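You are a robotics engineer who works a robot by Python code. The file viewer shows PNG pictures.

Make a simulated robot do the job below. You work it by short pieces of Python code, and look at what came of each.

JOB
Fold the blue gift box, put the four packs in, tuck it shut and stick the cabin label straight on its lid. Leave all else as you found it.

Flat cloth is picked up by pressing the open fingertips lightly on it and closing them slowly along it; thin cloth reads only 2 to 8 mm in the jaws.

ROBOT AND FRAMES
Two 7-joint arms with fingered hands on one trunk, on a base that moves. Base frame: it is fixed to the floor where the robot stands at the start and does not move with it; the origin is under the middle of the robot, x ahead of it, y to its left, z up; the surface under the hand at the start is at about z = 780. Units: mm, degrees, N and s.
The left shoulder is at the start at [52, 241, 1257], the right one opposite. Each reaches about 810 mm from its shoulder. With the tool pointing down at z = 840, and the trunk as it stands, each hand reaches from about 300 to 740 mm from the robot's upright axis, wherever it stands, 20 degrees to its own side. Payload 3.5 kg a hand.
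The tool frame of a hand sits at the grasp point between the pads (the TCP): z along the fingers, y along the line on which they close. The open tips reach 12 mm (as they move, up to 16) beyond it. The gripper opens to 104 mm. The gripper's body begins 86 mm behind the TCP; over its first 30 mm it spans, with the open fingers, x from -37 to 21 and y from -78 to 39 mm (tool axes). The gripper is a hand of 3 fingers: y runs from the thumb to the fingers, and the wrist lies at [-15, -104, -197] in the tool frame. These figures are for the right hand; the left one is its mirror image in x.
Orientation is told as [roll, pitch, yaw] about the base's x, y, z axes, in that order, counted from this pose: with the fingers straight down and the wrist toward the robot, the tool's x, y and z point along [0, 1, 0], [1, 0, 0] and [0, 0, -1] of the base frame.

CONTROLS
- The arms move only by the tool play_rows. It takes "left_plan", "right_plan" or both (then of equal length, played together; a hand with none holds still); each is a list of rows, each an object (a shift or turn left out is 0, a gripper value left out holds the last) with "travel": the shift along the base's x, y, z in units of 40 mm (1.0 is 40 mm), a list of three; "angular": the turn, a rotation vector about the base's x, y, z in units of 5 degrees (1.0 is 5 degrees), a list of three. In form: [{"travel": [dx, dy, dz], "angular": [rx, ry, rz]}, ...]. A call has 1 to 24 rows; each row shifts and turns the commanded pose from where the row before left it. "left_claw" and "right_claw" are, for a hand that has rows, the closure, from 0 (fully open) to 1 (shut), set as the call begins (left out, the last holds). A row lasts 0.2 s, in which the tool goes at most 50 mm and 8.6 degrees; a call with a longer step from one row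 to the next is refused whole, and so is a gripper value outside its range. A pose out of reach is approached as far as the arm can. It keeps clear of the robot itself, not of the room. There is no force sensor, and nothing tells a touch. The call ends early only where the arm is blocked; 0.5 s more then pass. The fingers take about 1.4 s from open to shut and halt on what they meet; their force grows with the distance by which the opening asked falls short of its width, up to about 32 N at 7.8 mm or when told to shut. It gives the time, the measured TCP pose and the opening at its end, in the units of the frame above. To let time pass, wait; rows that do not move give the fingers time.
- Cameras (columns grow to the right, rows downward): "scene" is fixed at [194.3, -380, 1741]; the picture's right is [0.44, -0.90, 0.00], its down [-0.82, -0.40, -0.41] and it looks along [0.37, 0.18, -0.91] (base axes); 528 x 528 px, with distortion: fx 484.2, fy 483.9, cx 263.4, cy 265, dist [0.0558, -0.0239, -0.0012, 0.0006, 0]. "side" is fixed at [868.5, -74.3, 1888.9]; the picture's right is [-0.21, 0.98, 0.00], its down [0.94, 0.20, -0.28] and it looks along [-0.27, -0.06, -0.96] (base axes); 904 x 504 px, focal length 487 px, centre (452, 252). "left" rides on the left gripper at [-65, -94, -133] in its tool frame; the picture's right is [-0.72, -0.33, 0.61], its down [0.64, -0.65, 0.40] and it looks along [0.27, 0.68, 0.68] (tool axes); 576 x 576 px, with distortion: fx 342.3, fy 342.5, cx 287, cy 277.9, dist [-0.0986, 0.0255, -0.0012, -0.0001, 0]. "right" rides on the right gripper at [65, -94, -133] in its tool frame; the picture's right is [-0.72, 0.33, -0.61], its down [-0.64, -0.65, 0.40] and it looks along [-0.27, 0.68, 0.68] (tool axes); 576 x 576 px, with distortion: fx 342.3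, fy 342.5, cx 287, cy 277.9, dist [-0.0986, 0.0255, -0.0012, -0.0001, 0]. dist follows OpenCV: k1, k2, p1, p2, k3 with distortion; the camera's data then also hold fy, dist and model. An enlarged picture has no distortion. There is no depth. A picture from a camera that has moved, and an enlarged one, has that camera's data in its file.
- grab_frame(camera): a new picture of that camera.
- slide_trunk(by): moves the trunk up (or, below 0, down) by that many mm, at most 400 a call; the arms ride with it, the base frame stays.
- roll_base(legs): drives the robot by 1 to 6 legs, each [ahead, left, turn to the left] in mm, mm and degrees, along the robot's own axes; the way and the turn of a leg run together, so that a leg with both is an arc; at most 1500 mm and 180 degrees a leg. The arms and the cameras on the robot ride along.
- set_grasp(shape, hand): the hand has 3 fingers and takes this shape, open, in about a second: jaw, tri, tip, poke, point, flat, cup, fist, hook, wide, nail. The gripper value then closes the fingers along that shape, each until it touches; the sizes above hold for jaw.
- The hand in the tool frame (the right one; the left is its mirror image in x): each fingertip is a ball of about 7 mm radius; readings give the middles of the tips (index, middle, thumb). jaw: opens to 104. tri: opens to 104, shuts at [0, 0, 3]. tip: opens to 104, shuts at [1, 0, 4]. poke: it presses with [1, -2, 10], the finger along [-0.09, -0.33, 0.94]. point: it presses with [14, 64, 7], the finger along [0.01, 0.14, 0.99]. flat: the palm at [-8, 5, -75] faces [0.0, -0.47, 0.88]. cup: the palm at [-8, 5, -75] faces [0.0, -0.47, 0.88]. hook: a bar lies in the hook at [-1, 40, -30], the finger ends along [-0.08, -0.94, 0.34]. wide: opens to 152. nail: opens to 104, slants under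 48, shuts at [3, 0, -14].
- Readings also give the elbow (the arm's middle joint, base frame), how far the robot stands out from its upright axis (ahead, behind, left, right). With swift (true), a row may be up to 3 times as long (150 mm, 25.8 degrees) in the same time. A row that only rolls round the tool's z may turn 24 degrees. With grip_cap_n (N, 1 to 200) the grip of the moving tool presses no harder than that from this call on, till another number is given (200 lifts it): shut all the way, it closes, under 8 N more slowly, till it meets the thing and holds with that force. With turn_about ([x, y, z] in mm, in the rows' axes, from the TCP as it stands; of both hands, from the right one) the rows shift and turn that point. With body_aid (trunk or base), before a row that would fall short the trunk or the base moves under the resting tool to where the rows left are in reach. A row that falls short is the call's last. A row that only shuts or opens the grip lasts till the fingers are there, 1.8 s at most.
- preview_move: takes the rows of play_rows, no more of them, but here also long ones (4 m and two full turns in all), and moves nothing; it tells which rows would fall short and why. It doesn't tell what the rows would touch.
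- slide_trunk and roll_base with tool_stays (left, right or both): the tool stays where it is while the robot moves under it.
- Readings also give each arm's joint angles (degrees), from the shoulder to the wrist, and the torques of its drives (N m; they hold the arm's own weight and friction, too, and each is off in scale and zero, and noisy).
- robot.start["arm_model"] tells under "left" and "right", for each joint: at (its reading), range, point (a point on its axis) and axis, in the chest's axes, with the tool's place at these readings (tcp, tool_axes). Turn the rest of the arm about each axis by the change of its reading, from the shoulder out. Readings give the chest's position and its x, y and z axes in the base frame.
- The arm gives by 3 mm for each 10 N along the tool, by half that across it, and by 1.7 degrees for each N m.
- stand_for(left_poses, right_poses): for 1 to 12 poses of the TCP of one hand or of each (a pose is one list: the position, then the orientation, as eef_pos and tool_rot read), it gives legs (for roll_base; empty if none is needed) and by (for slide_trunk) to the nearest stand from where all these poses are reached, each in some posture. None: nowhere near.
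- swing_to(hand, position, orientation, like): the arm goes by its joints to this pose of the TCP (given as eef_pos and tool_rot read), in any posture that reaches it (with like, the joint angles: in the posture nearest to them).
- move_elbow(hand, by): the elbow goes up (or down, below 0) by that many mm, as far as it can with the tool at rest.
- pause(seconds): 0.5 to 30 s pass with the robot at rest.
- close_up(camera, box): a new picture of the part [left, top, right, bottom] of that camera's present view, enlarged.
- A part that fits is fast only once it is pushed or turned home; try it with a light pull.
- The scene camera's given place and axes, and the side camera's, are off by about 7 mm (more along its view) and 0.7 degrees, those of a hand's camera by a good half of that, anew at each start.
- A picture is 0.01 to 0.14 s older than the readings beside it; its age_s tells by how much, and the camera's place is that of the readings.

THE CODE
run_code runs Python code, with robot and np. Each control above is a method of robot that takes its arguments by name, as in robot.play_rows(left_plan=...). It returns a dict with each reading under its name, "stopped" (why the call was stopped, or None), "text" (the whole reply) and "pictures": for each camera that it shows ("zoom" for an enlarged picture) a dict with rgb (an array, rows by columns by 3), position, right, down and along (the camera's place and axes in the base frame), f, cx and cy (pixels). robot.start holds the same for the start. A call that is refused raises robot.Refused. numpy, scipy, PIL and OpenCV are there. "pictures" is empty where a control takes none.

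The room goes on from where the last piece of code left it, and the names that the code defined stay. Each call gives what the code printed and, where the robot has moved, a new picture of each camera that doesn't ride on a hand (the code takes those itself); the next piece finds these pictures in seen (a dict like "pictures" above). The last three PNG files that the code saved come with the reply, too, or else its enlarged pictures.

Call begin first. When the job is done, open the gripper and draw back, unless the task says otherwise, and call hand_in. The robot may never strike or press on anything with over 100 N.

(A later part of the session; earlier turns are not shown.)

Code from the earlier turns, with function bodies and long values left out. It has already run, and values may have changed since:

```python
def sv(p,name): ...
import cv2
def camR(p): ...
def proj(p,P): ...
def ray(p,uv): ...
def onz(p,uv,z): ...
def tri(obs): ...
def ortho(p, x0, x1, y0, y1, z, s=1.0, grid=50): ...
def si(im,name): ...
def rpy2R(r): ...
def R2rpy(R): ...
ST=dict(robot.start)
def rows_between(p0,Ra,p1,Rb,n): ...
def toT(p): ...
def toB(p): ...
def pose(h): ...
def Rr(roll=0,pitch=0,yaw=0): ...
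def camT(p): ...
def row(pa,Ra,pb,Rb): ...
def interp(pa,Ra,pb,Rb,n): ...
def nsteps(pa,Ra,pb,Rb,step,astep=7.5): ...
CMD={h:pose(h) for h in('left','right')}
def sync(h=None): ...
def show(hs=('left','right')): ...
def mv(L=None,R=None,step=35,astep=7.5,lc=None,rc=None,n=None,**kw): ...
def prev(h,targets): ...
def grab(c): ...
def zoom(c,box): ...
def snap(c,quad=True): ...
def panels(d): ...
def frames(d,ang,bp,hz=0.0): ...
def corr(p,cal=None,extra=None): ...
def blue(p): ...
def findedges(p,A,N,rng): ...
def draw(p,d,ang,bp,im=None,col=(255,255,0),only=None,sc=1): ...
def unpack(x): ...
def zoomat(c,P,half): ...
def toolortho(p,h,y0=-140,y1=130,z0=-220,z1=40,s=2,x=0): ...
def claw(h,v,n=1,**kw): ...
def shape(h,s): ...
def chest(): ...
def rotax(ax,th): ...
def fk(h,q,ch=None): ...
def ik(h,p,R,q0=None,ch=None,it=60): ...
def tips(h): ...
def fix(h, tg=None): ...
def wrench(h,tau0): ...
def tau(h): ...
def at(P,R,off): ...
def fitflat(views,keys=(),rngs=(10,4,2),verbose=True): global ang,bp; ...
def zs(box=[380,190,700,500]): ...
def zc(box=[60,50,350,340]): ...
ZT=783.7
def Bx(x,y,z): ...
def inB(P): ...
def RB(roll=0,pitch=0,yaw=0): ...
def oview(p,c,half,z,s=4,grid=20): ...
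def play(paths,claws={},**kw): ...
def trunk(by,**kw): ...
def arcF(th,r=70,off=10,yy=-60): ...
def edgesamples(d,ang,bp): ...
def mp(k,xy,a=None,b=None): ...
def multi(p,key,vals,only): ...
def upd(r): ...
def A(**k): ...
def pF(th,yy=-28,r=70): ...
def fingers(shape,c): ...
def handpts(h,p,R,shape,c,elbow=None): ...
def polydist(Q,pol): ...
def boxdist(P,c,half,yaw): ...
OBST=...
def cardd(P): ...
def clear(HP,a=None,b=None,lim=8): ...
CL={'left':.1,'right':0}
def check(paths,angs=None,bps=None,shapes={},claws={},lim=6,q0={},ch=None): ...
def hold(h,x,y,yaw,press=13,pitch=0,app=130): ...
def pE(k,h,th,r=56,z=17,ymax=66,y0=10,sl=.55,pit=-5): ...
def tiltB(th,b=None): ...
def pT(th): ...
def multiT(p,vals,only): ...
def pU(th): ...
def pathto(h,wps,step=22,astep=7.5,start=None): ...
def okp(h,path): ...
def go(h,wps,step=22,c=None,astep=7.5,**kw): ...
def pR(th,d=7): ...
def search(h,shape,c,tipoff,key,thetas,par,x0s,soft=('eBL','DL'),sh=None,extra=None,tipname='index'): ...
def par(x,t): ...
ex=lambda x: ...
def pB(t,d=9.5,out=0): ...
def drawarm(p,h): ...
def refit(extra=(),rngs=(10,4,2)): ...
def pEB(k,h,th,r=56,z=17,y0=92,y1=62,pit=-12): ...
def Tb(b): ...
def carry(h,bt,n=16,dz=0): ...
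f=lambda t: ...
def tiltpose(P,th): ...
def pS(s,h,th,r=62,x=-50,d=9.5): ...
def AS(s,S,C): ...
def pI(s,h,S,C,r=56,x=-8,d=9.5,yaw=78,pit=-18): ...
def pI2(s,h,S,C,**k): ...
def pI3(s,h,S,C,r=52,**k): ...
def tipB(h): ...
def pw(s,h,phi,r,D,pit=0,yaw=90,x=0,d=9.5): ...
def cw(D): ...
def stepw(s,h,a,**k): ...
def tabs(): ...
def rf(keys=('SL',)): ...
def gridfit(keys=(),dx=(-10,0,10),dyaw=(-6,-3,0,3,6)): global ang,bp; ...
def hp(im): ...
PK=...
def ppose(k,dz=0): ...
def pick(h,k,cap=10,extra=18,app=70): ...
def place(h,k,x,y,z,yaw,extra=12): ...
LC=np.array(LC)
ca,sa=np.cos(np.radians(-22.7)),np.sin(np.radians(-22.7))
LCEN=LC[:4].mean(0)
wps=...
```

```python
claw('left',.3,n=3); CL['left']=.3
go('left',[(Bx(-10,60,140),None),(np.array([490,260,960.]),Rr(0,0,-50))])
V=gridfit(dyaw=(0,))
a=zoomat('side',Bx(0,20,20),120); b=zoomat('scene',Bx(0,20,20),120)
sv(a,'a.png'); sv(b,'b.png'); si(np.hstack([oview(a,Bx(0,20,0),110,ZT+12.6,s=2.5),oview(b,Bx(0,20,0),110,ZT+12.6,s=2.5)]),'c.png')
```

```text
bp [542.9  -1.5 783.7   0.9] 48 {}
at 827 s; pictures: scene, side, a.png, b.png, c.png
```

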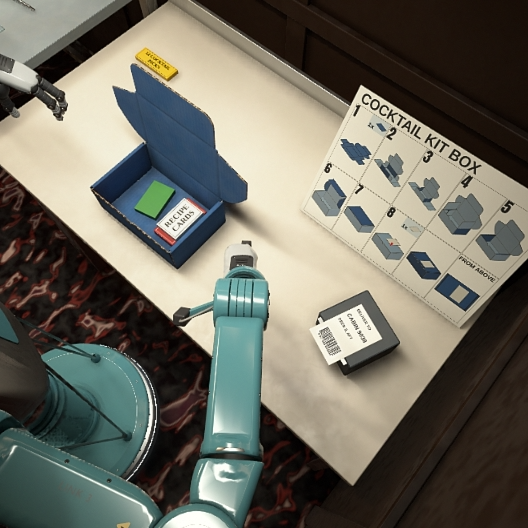

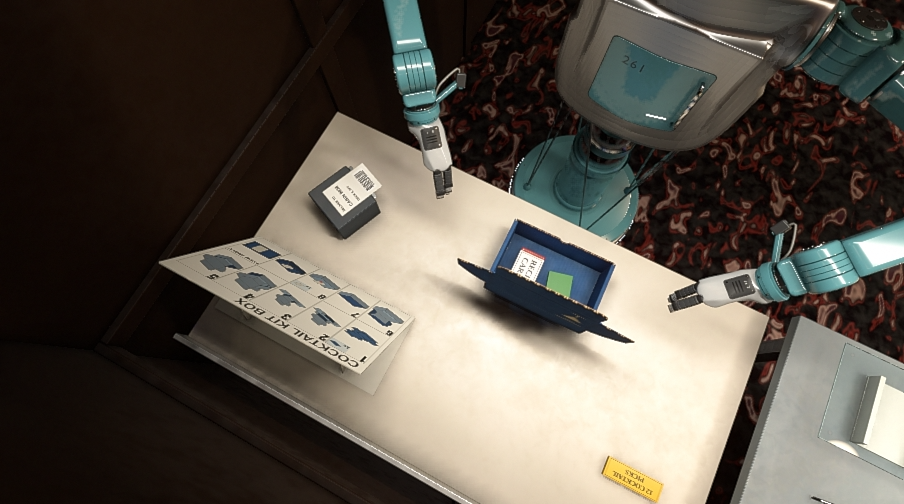

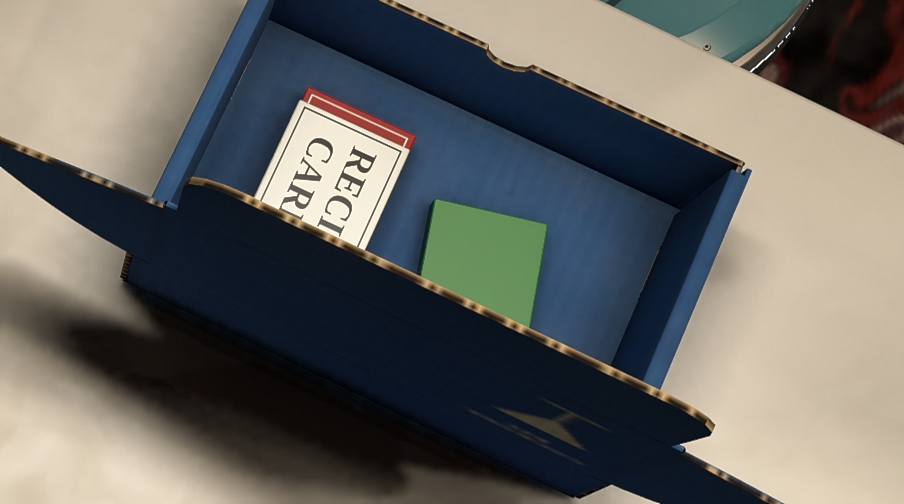

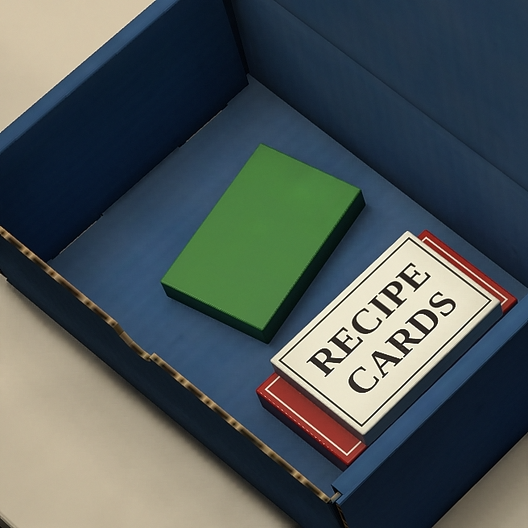

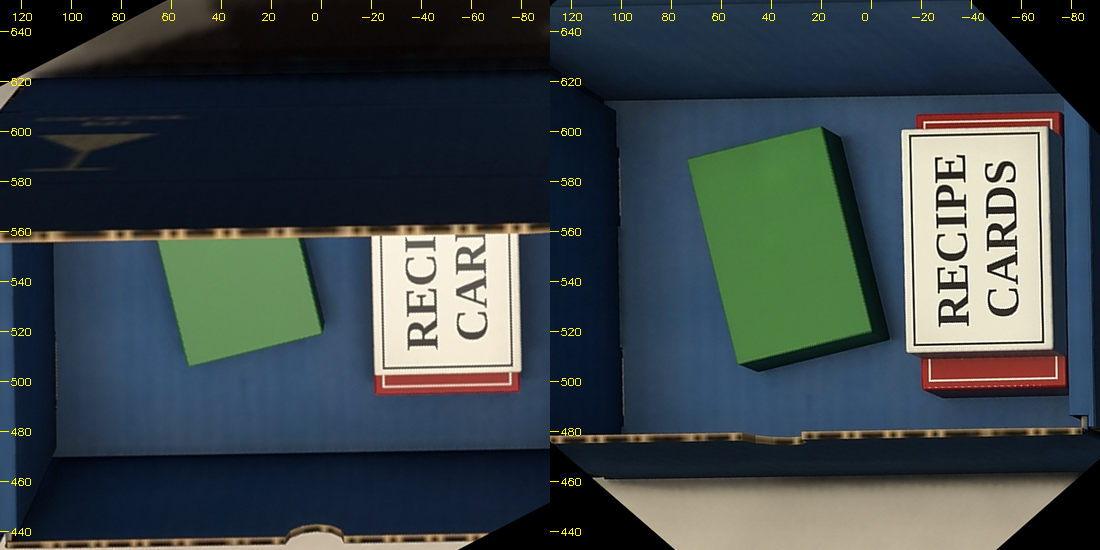

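```python
gc=np.array([554.3,36.5]); gd=np.array([np.cos(np.radians(13.6)),np.sin(np.radians(13.6))])
GP=(np.r_[gc+20*gd,ZT+11.3],Rr(0,0,-76.4))
check({'left':pathto('left',[(GP[0]+[-15,0,125],GP[1]),(GP[0]+[0,0,85],GP[1]),GP])},claws={'left':.35})
HC=np.array([470,150,900.])   # pack centre at the handover
RL=Rr(-90,0,0); RR_=Rr(90,0,0)
print(RL.round(2),RR_.round(2))
for HC in (np.array([480,0,1000.]),np.array([440,0,960.]),np.array([470,200,900.])):
    HL=(HC+[0,5,-20],RL); HRr=(HC+[0,-5,20],RR_)
    print(HC); check({'left':pathto('left',[HL]),'right':pathto('right',[(HRr[0]+[0,-60,0],RR_),HRr])},claws={'left':.5,'right':.25},lim=10)
    print(okp('left',pathto('left',[HL])),okp('right',pathto('right',[(HRr[0]+[0,-60,0],RR_),HRr])))
```

```text
Lmiddletip-base 0@16; Lindextip-base 1@16; Lthumbtip-base 1@16; Lmiddletip-table 2@16; Lindextip-table 3@16; Lthumbtip-table 4@16
q end {'left': [61.0, 17.0, -70.0, 60.0, 84.0, -52.0, -48.0]}
[[ 0.  1.  0.]
 [ 0.  0. -1.]
 [-1.  0. -0.]] [[ 0.  1.  0.]
 [ 0.  0.  1.]
 [ 1.  0. -0.]]
[ 480.    0. 1000.]
Lindextip-Rmiddletip 13@15
q end {'left': [20.0, 35.0, -45.0, 109.0, 99.0, -7.0, 25.0], 'right': [18.0, 32.0, -37.0, 116.0, 66.0, -15.0, 58.0]}
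True True
[440.   0. 960.]
Lindextip-Rmiddletip 13@15
q end {'left': [3.0, 26.0, -32.0, 109.0, 105.0, -17.0, 6.0], 'right': [7.0, 31.0, -35.0, 116.0, 82.0, -12.0, 35.0]}
True True
[470. 200. 900.]
Lindextip-Rmiddletip 13@22
q end {'left': [3.0, 16.0, 12.0, 81.0, 110.0, -67.0, -9.0], 'right': [23.0, 1.0, -55.0, 80.0, 43.0, 1.0, 60.0]}
True True
at 827 s; pictures: scene, side
```

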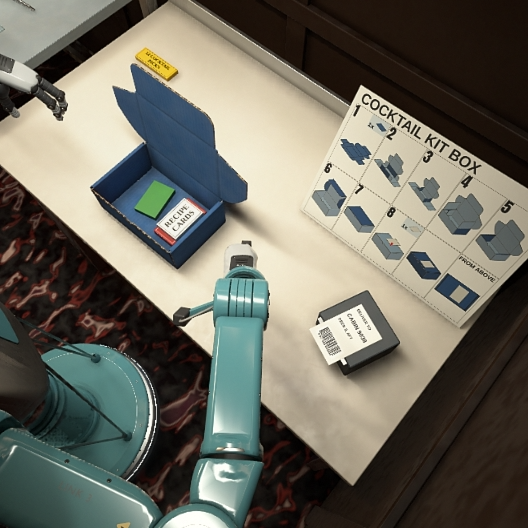

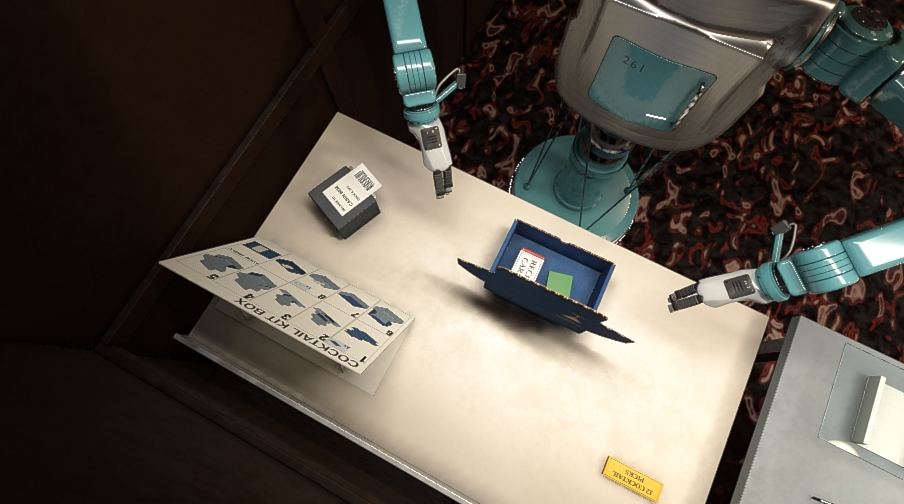

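```python
claw('left',1-69/104,n=2,grip_cap_n=12); CL['left']=1-69/104
go('left',[(GP[0]+[-15,0,125],GP[1]),(GP[0]+[0,0,85],GP[1]),(GP[0]+[0,0,14],GP[1])],step=20)
e=pose('left')[0]-CMD['left'][0]; print(e.round(1)); sv(grab('left'),'a.png')
mv(L=(GP[0]-e-[0,0,.7],GP[1]),step=5); print(tipB('left'))
claw('left',1,n=6,grip_cap_n=12); print(ST['left_opening'],tipB('left')); CL['left']=.5
mv(L=(CMD['left'][0]+[0,0,20],None),step=6); upd(robot.pause(seconds=3)); print(ST['left_opening'],tipB('left'))
sv(grab('left'),'b.png'); sv(zoomat('scene',Bx(20,30,30),90),'c.png')
```

```text
[ 0.2  1.3 -2. ]
[[34.2, -0.6, 8.4], [50.6, 2.9, 8.1], [22.0, 81.3, 9.8]]
48.9 [[32.6, 11.1, 8.0], [48.8, 14.9, 8.2], [23.8, 76.6, 9.0]]
49.2 [[33.3, 10.5, 30.2], [48.3, 13.1, 29.9], [23.3, 74.9, 30.6]]
at 840 s; pictures: scene, side, a.png, b.png, c.png
```

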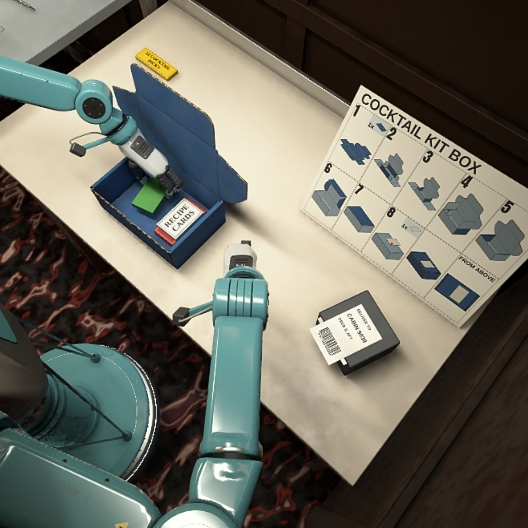

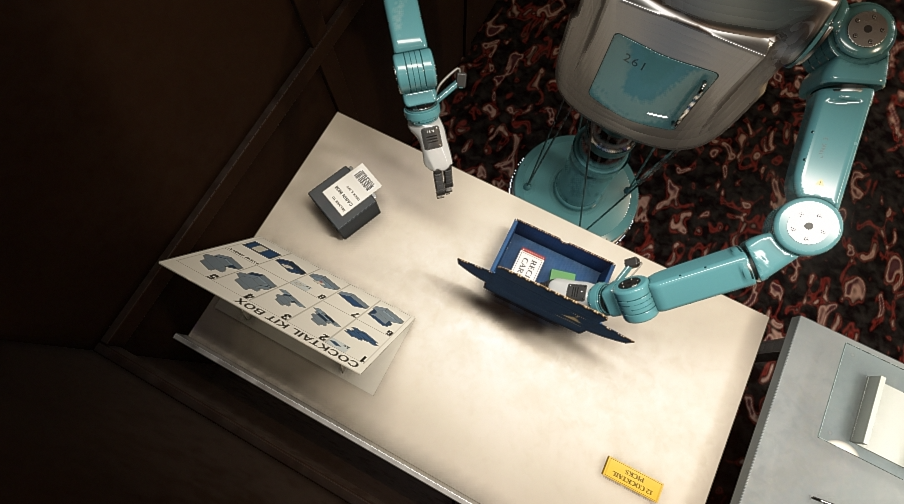

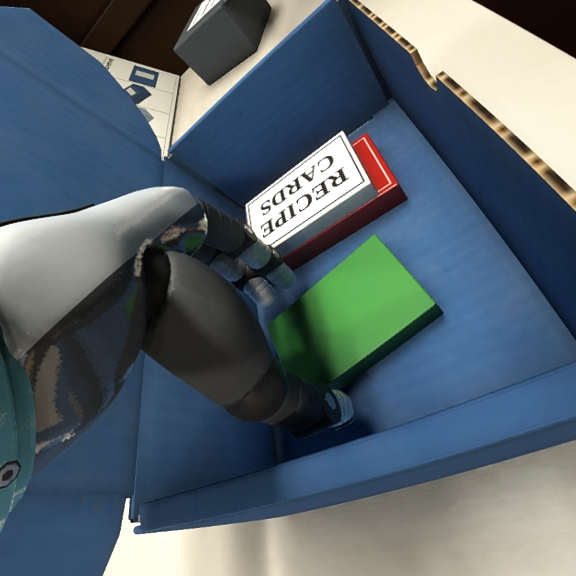

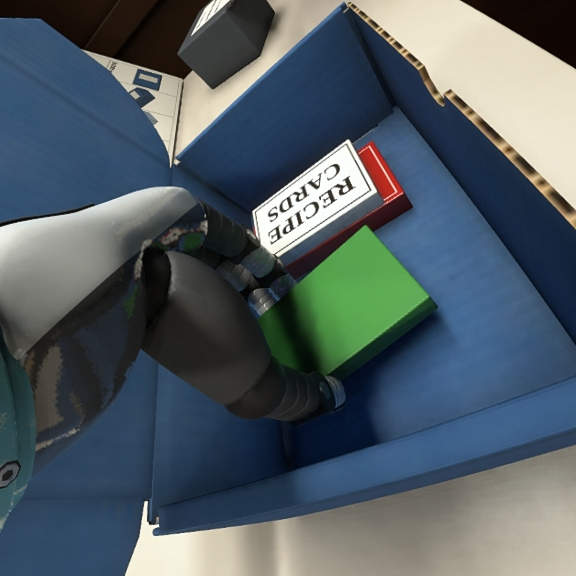

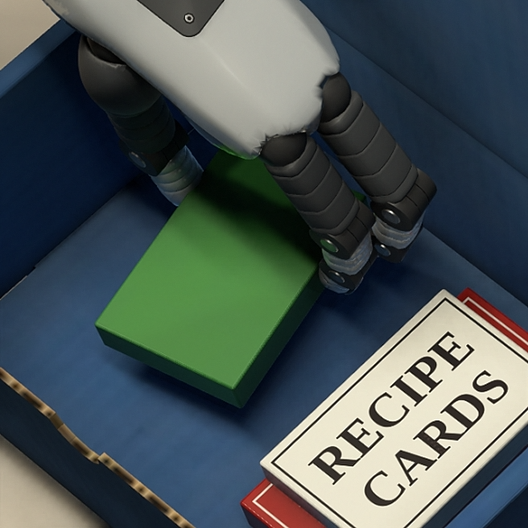

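```python
HC=np.array([535,10,950.]); HL=(HC+[0,5,-20],RL); HRr=(HC+[0,-5,20],RR_)
claw('right',1-74/104,n=2,grip_cap_n=12); CL['right']=1-74/104
pr=pathto('right',[(HRr[0]+[0,-70,0],RR_)])
pl=pathto('left',[(GP[0]+[-15,0,110],GP[1]),HL],step=18,astep=6)
check({'left':pl,'right':[pr[-1]]},lim=8); check({'right':pr},lim=8); print(okp('left',pl),okp('right',pr))
play({'right':pr}); play({'left':pl}); print(ST['left_opening'])
a=zoomat('side',HC,70); b=zoomat('scene',HC,70); c=grab('right')
sv(a,'a.png'); sv(b,'b.png'); sv(c,'c.png'); print(tips('left').round(1))
```

```text
q end {'left': [14.0, 10.0, -17.0, 88.0, 99.0, -37.0, 3.0], 'right': [22.0, 35.0, -36.0, 96.0, 130.0, -20.0, -4.0]}

q end {'right': [15.0, 24.0, -21.0, 96.0, 107.0, -32.0, 11.0]}
True True
49.0
[[565.9  12.2 934.3]
 [566.7  11.8 919.1]
 [500.9  12.5 929.7]]
at 849 s; pictures: scene, side, a.png, b.png, c.png
```

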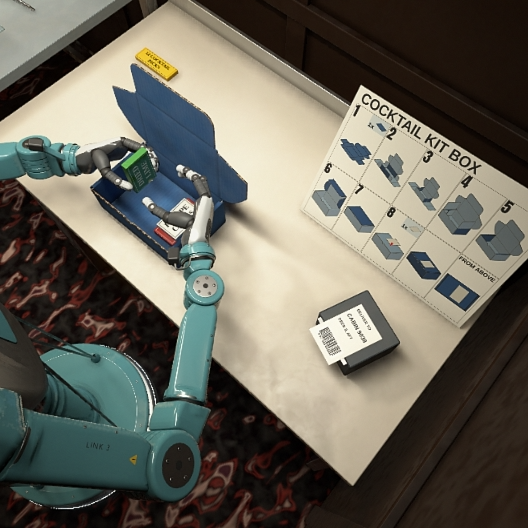

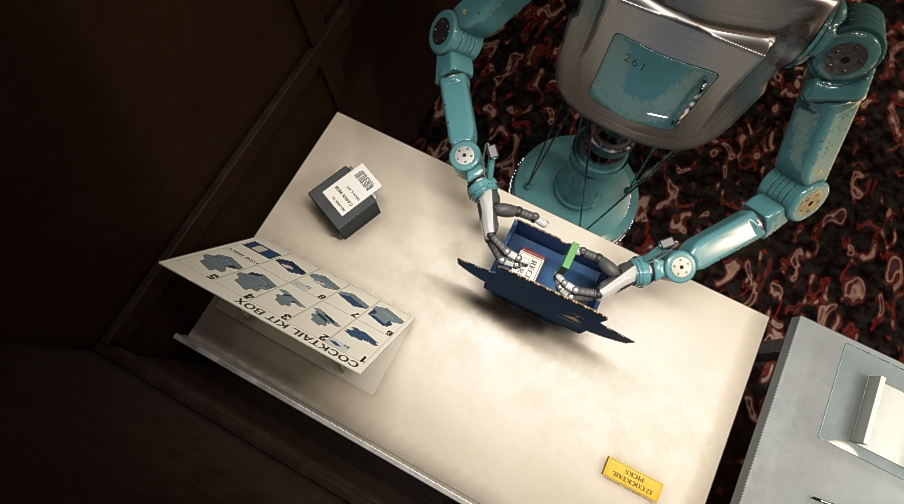

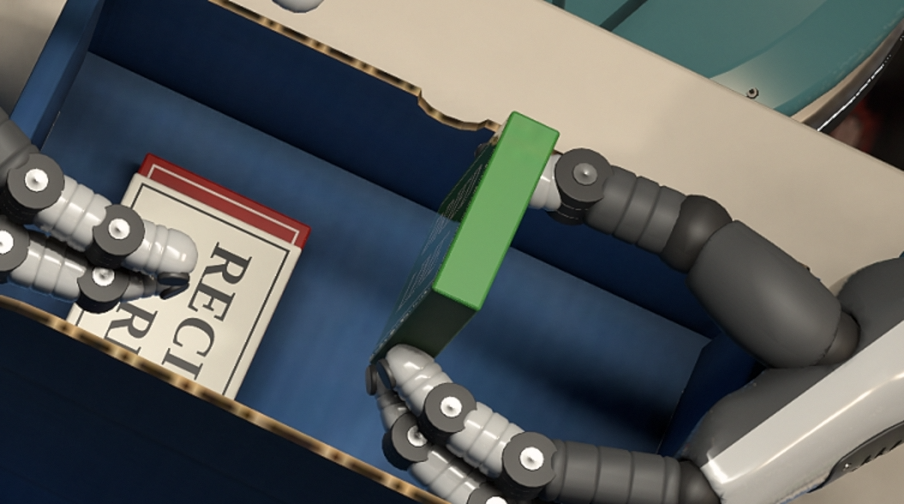

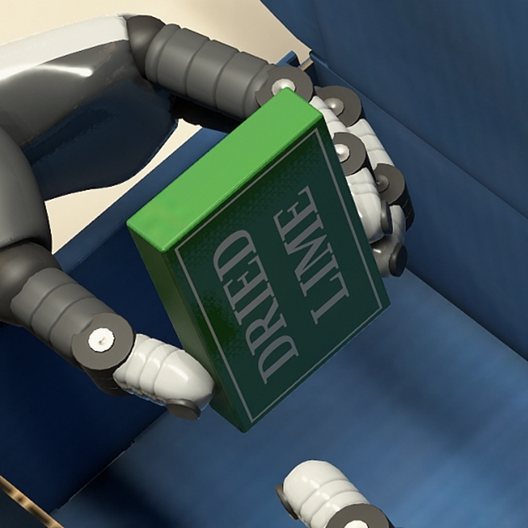

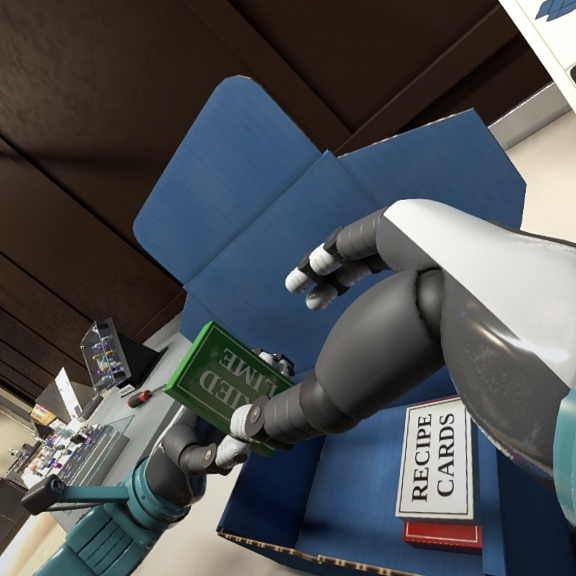

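```python
A_=corr(a);B_=corr(b)
for ua,ub in[((512,112),(164,250)),((559,132),(127,221)),((479,309),(287,88)),((434,291),(323,117)),((372,361),(389,306))]:
    X,e=tri([(A_,ua),(B_,ub)]); print(X.round(1),np.round(e,1))
```

```text
[507.1   3.5 993.2] [0. 0.]
[506.7  16.8 993.6] [0.1 0.1]
[561.1  17.3 993.1] [0.2 0.2]
[561.5   4.9 991.6] [0.2 0.2]
[561.1   4.8 908.5] [0.5 0.5]
at 849 s; pictures: none, as the robot has not moved
```

```python
go('right',[(np.array([536,-15,971.]),RR_)],step=15); e=pose('right')[0]-CMD['right'][0]; print(e.round(1))
go('right',[(np.array([536,7.5,971.])-e,RR_)],step=6); print(tips('right').round(1))
claw('right',1,n=6,grip_cap_n=12); print(ST['right_opening'],tips('right').round(1)); CL['right']=.5
sv(zoomat('side',HC,70),'a.png'); sv(zoomat('scene',HC,70),'b.png')
```

```text
[0.1 0.8 0.4]
[[579.1  13.  976.8]
 [579.   12.4 960.1]
 [490.3  12.2 970.2]]
47.7 [[564.6  11.9 976.6]
 [564.4  11.2 959.9]
 [499.3  11.1 970. ]]
at 854 s; pictures: scene, side, a.png, b.png
```

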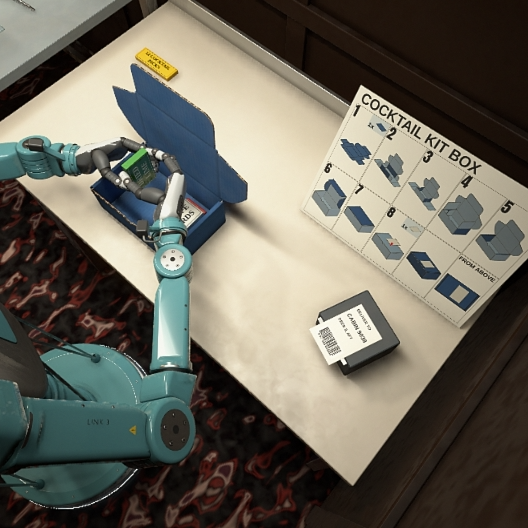

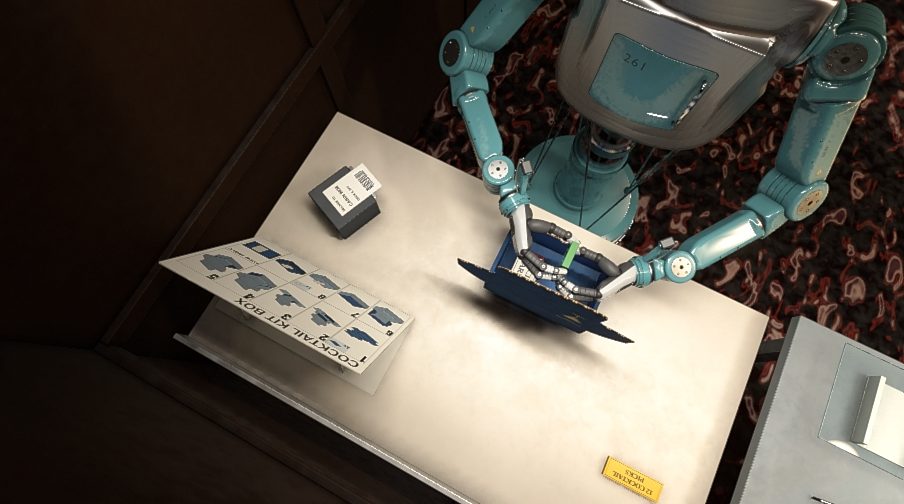

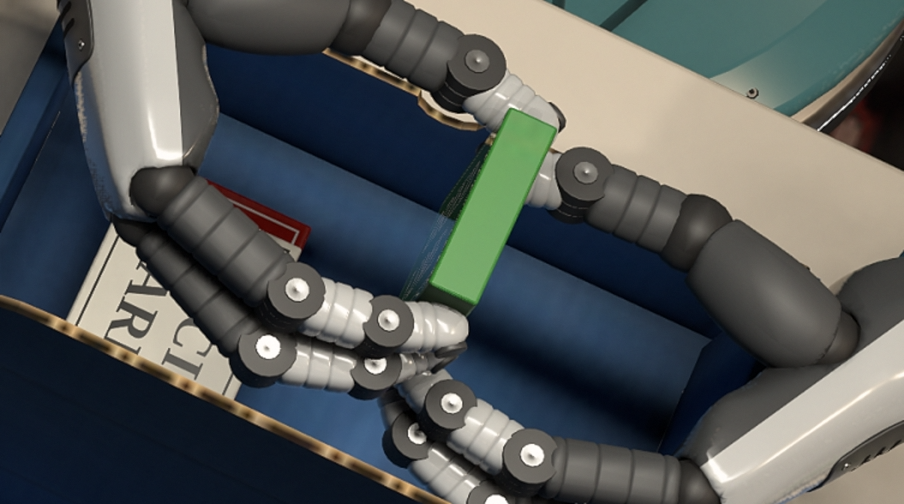

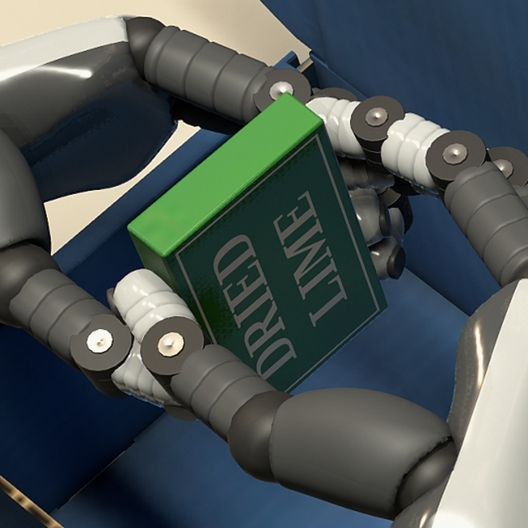

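```python
claw('left',1-74/104,n=3); CL['left']=.29
go('left',[(CMD['left'][0]+[0,60,0],None)],step=15)
go('left',[(np.array([500,290,960.]),Rr(0,0,-20))])
wps=[(Bx(-12,-45.5,135),RB(0,0,90)),(Bx(-12,-45.5,75),RB(0,0,90))]
check({'right':pathto('right',wps)}); go('right',wps,step=18,astep=6); print(ST['right_opening'])
sv(grab('right'),'a.png'); sv(grab('left'),'b.png')
```

```text
q end {'right': [61.0, 23.0, -64.0, 76.0, 84.0, -66.0, -51.0]}
48.0
at 866 s; pictures: scene, side, a.png, b.png
```

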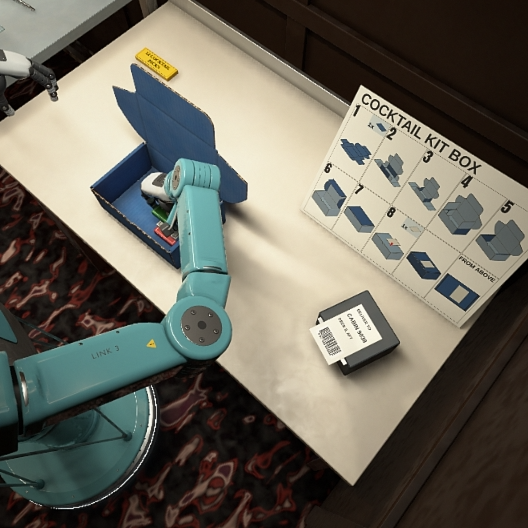

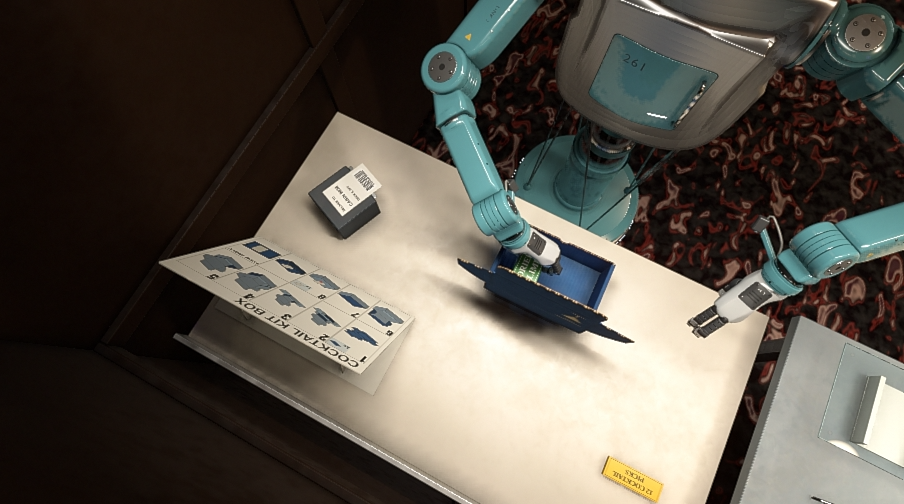

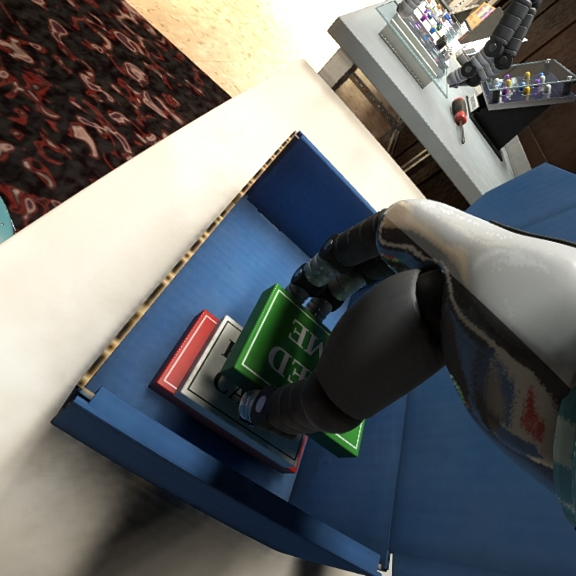

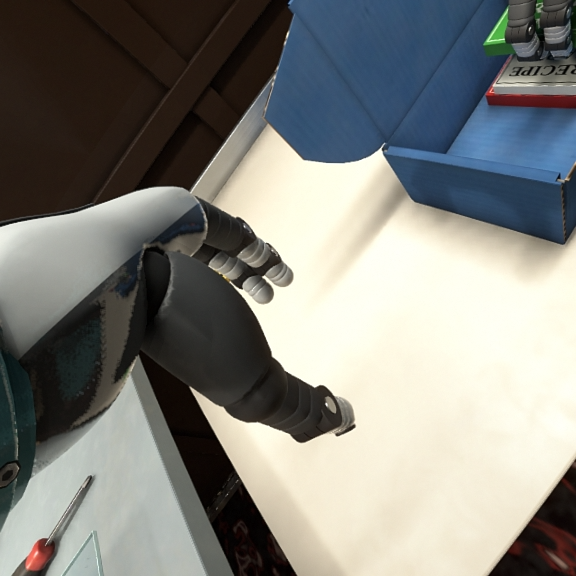

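```python
place('right','green',-12,-46,38.7,90)
go('right',[(np.array([470,-300,1000.]),Rr(0,0,40))])
sv(zoomat('scene',Bx(0,-30,40),130),'b.png')
def toBpose(P):
    p,R=P; r=R2rpy(R); return [*map(float,toB(p)),float(r[0]),float(r[1]),float(r[2]-15)]
print(toBpose(CMD['left']),ST['left_eef_pos'],ST['left_tool_rot'])
r=robot.stand_for(left_poses=[toBpose(ppose('yellow')),toBpose(ppose('yellow',60))]); print(r['text'])
print(chest(), ST['text'][-400:])
```

```text
at [-12.8 -44.   36.6] 48.0
[616.9204362242651, 368.1089670725694, 960.0, -1.90833280887811e-14, 0.0, -35.0] [616.6, 369.0, 957.7] [-0.5, -0.2, -34.9]
legs: [[225.0, 0.0, 0.0]]
by: -100.0
(array([7.35361893e+01, 6.54880808e-01, 1.22800000e+03]), array([[ 9.93939774e-01, -8.62098195e-04,  1.10124969e-01],
       [ 8.80547151e-04,  1.00005285e+00,  1.06052932e-04],
       [-1.10100000e-01,  0.00000000e+00,  9.93900000e-01]])) [7.84, 3.64, 5.86, -0.3, 0.0, 0.37, 0.04]
right_elbow: [80.9, -340.9, 1198.6]
right joints allow a turn about the tool's z of: [150.0, -180.0]
trunk travel left (down, up): [-322.0, 432.0]
robot x, y, heading: [92.0, 208.6, -14.8]
stands out: [539.0, 240.0, 590.0, 602.0]
chest position: [130.1, 199.0, 1228.0]
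chest axes: [[0.9603, -0.2564, -0.1101], [0.258, 0.9662, 0.0], [0.1064, -0.0284, 0.9939]]
at 875 s; pictures: scene, side, b.png
```

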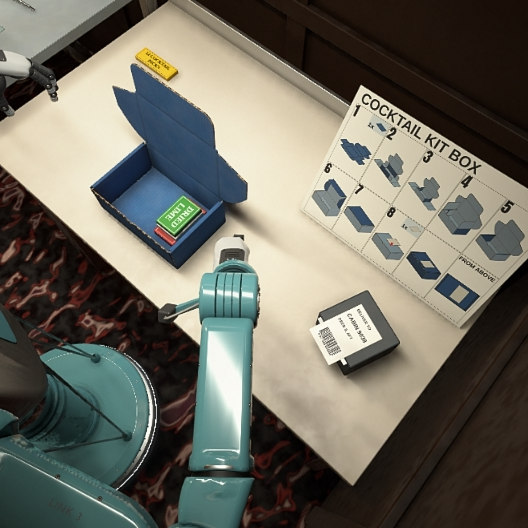

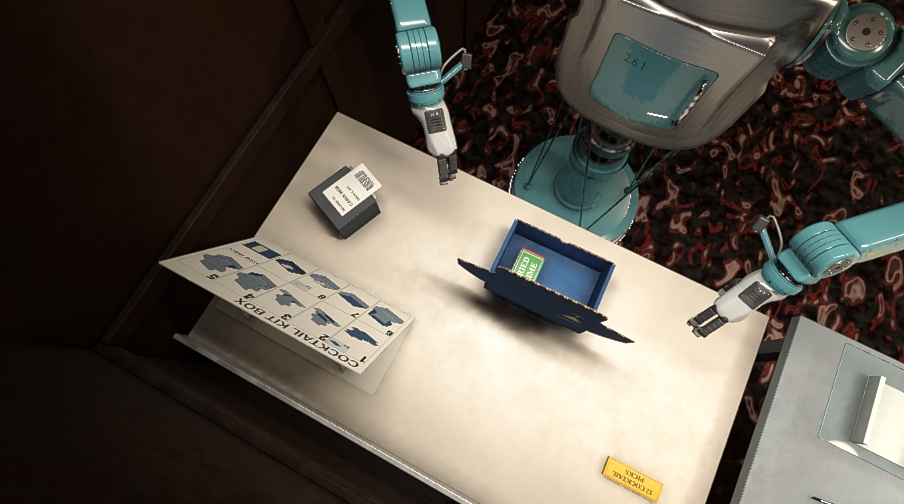

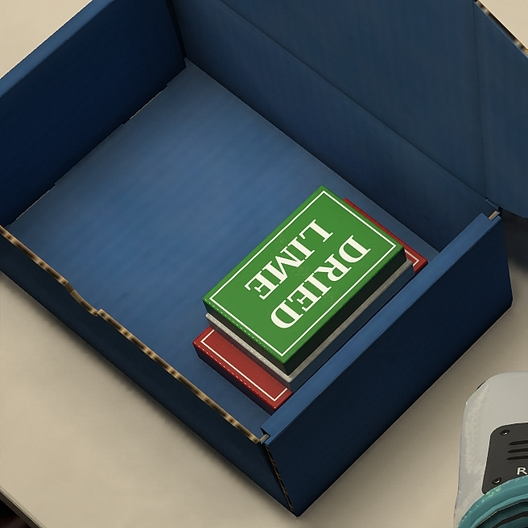

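```python
go('left',[(np.array([620,330,950.]),Rr(0,0,0))])
trunk(-120,tool_stays='both'); show(); print(chest()[1].round(2))
print(prev('left',[ppose('yellow',60),ppose('yellow')]))
```

```text
chest [1.13e+02 1.00e+00 1.11e+03] None
left p [618.6 329.8 951. ] rpy [-0.1 -0.1  0.1] err [0. 0. 0.] open 74.5 q [92.1, 63.7, -69.0, 105.1, 64.6, -73.9, 41.3] el [ 289.  498. 1085.]
right p [ 468.4 -297.8 1000.7] rpy [-0.4 -0.3 40.3] err [0. 0. 0.] open 66.7 q [83.6, 84.2, -50.1, 126.8, 99.0, -70.7, 3.2] el [ 189. -538. 1109.]
[[ 0.98 -0.    0.22]
 [ 0.    1.    0.  ]
 [-0.22  0.    0.98]]
left hand would fall short: row 1, 2 (row 1: the arm is stretched; short by 40.0 mm and 0.0 degrees; the last pose is in reach with the trunk moved by -200.0 mm; with body_aid the robot looks for a place from which the rows are in reach)
left fingertips at the last pose, as now bent (base frame): [[1003.0, 307.0, 789.0], [1007.0, 324.0, 789.0], [918.0, 335.0, 790.0]]
at 879 s; pictures: scene, side
```

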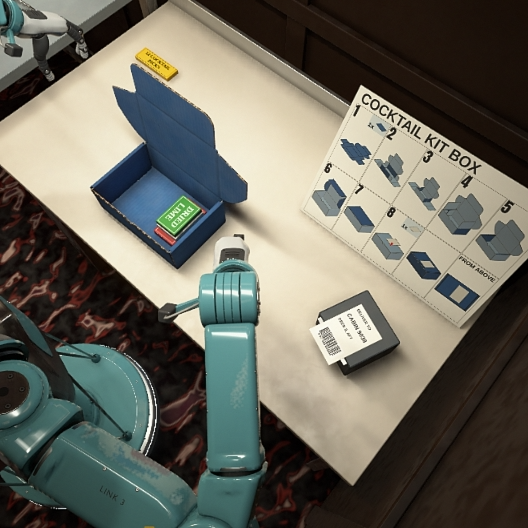

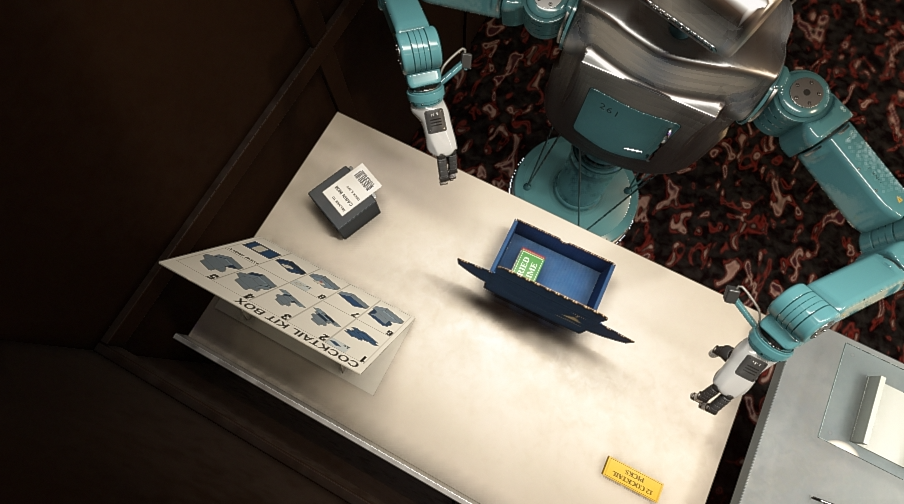

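```python
r=upd(robot.roll_base(legs=[[75,0,0]])); sync(); print(r['stopped']); show(); print(chest()[0].round(0))
print(prev('left',[ppose('yellow',50),ppose('yellow')]))
check({'left':pathto('left',[ppose('yellow',50),ppose('yellow')])},claws={'left':.45})
```

```text
None
left p [695.6 329.9 950.1] rpy [-0.1  0.   0.1] err [0. 0. 0.] open 74.5 q [92.0, 63.6, -69.0, 105.1, 64.5, -73.8, 41.3] el [ 367.  499. 1088.]
right p [ 545.5 -299.  1000.5] rpy [-0.4 -0.2 40.3] err [0. 0. 0.] open 66.7 q [83.5, 84.1, -50.2, 126.6, 98.9, -70.7, 3.1] el [ 265. -538. 1109.]
[ 188.    0. 1111.]
every row is in reach
left fingertips at the last pose, as now bent (base frame): [[1001.0, 307.0, 790.0], [1006.0, 324.0, 790.0], [917.0, 335.0, 791.0]]
Lmiddletip-table 2@11; Lindextip-table 2@11; Lthumbtip-table 2@11
q end {'left': [83.0, 33.0, -70.0, 47.0, 62.0, -49.0, 17.0]}
at 880 s; pictures: scene, side
```

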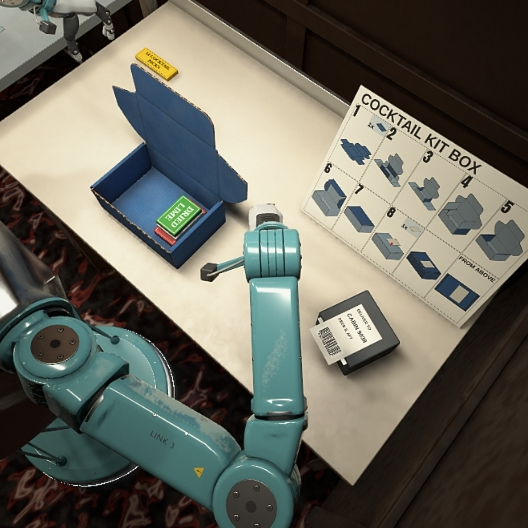

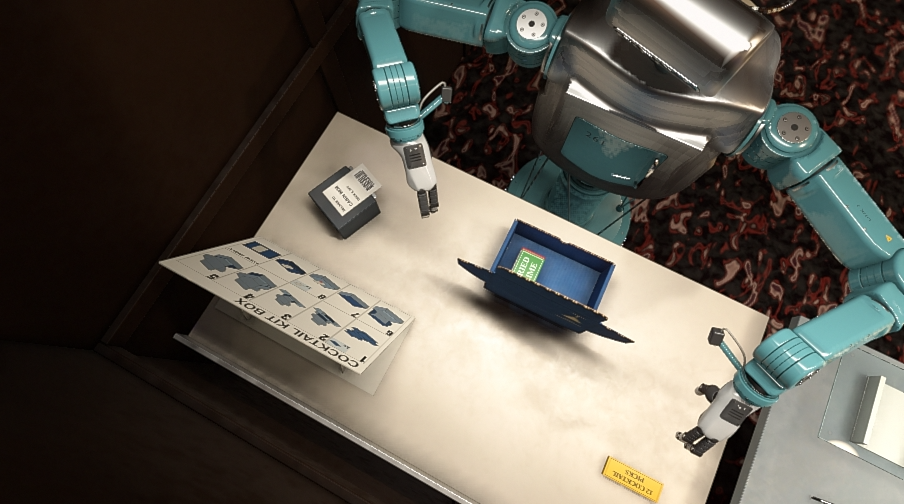

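```python
claw('left',1-57/104,n=2,grip_cap_n=12); CL['left']=1-57/104
go('left',[ppose('yellow',50),ppose('yellow',15)],step=20)
def rect(p,c,L,W,yaw,z,im=None,col=(255,0,0)):
    im=np.ascontiguousarray(p['rgb'].astype('uint8')).copy() if im is None else im
    d=np.array([np.cos(np.radians(yaw)),np.sin(np.radians(yaw))]); n=np.array([-d[1],d[0]])
    X=[np.r_[np.array(c[:2])+sx*L/2*d+sy*W/2*n,z] for sx,sy in((1,1),(1,-1),(-1,-1),(-1,1),(1,1))]
    for u,v in zip(X[:-1],X[1:]): cv2.polylines(im,[(proj(corr(p),np.linspace(u,v,8))*16).astype('int32')],False,col,1,cv2.LINE_AA,4)
    return im
p=grab('left'); si(rect(p,PK['yellow'],39,119,.5,793.5),'a.png'); show()
```

```text
left p [843.4 337.4 808.1] rpy [0.  0.  0.5] err [-0.1  1.4 -0.9] open 56.4 q [84.7, 34.4, -72.5, 49.8, 63.3, -50.3, 18.4] el [ 461.  391. 1035.]
right p [ 547.  -298.2 1000. ] rpy [-0.4 -0.2 40.3] err [ 1.5  0.8 -0.5] open 66.7 q [83.4, 84.1, -50.2, 126.6, 98.9, -70.7, 3.1] el [ 268. -538. 1109.]
at 885 s; pictures: scene, side, a.png
```

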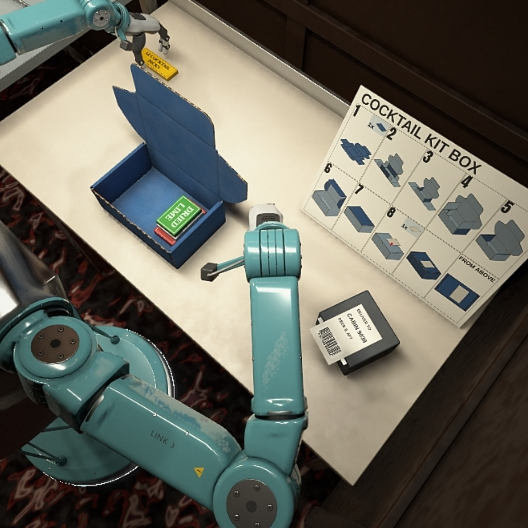

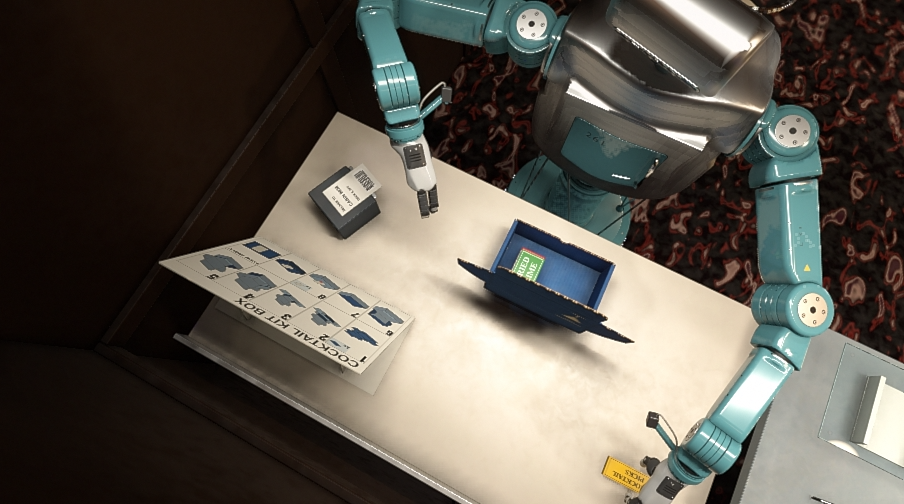

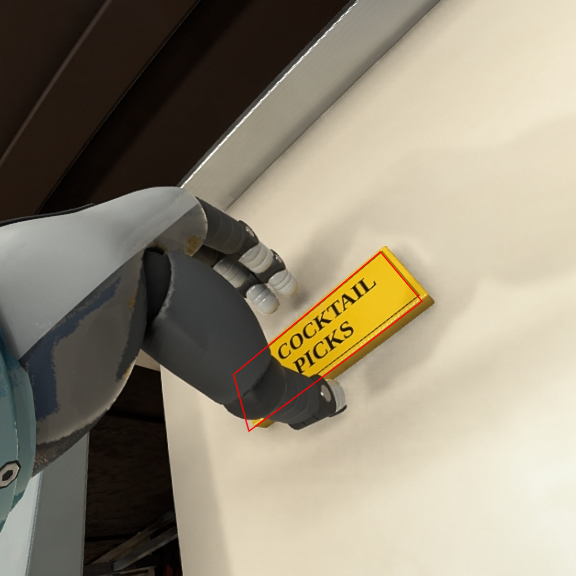

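```python
mv(L=(np.array([844.5,332.5,792.6]),None),step=6)
claw('left',1,n=6,grip_cap_n=12); print(ST['left_opening'],tips('left').round(1).tolist()); CL['left']=.66
mv(L=(CMD['left'][0]+[0,0,20],None),step=6); upd(robot.pause(seconds=2)); print(ST['left_opening'])
sv(grab('left'),'a.png')
wps=[(np.array([700,330,835.]),Rr(0,0,0)),(np.array([540,290,900.]),Rr(0,0,-40)),(np.array([510,190,915.]),Rr(0,0,-80)),(Bx(-3,56,125),RB(0,0,-90)),(Bx(6,56,100),RB(0,0,-90))]
path=pathto('left',wps); check({'left':path+pathto('left',[(Bx(6,56,12),None)],start=path[-1])},claws={'left':.52},lim=10); print(okp('left',path))
```

```text
33.5 [[866.0, 327.1, 789.7], [867.8, 344.3, 789.3], [817.7, 332.3, 790.1]]
33.5
Lmiddletip-base 1@34; Lindextip-base 1@34; Lthumbtip-base 2@34; Lmiddletip-table 3@34; Lindextip-table 3@34; Lthumbtip-table 4@34; Lthumb3-IL 6@34; Lthumb2-IL 6@34; Lthumb1-IL 6@34; Lthumb2-eFL 7@34; Lthumb1-eFL 7@34; Lthumb3-eFL 7@34; Lthumb2-GL 8@32; Lthumb1-GL 9@33; Lthumbtip-eFL 10@34; Lthumb3-GL 10@32; Lthumbtip-IL 10@34
q end {'left': [73.0, 39.0, -76.0, 110.0, 82.0, -59.0, -25.0]}
True
at 892 s; pictures: scene, side, a.png
```

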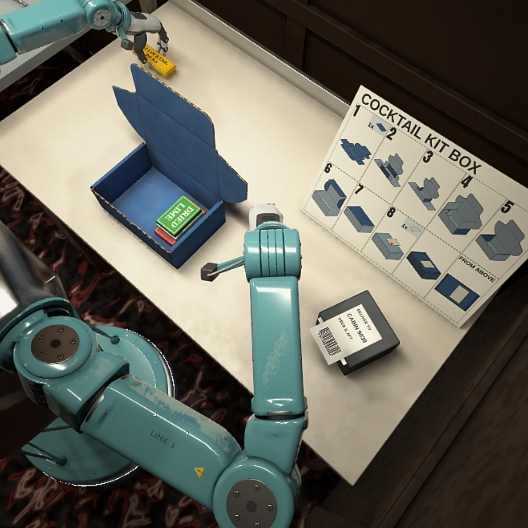

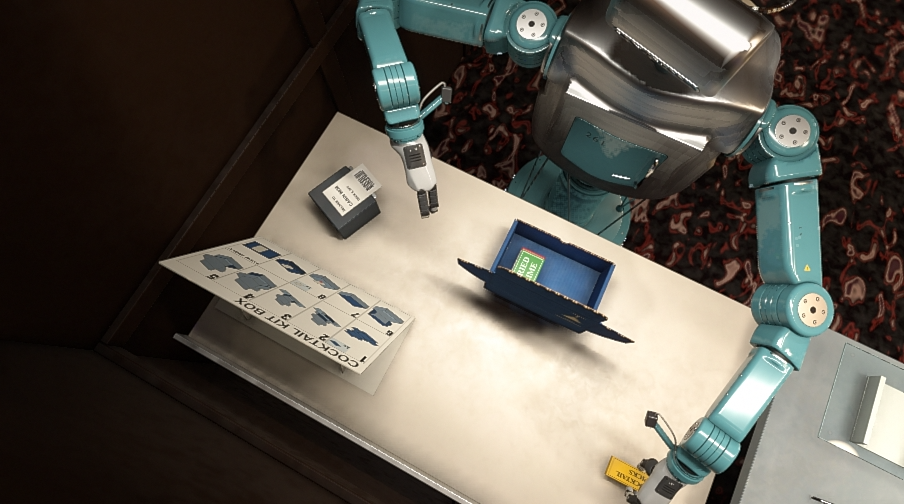

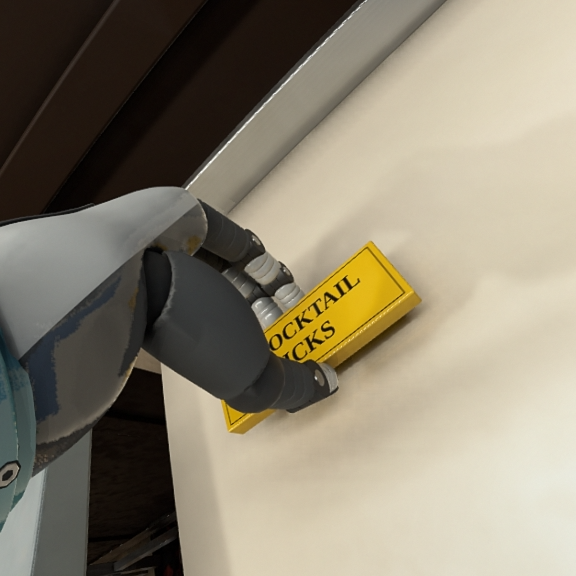

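```python
go('left',[(np.array([700,330,820.]),Rr(0,0,0)),(np.array([530,260,822.]),Rr(0,0,-70))],step=20,astep=6); print(ST['left_opening'])
p2=grab('left'); sv(p2,'b.png')
```

```text
33.5
at 896 s; pictures: scene, side, b.png
```

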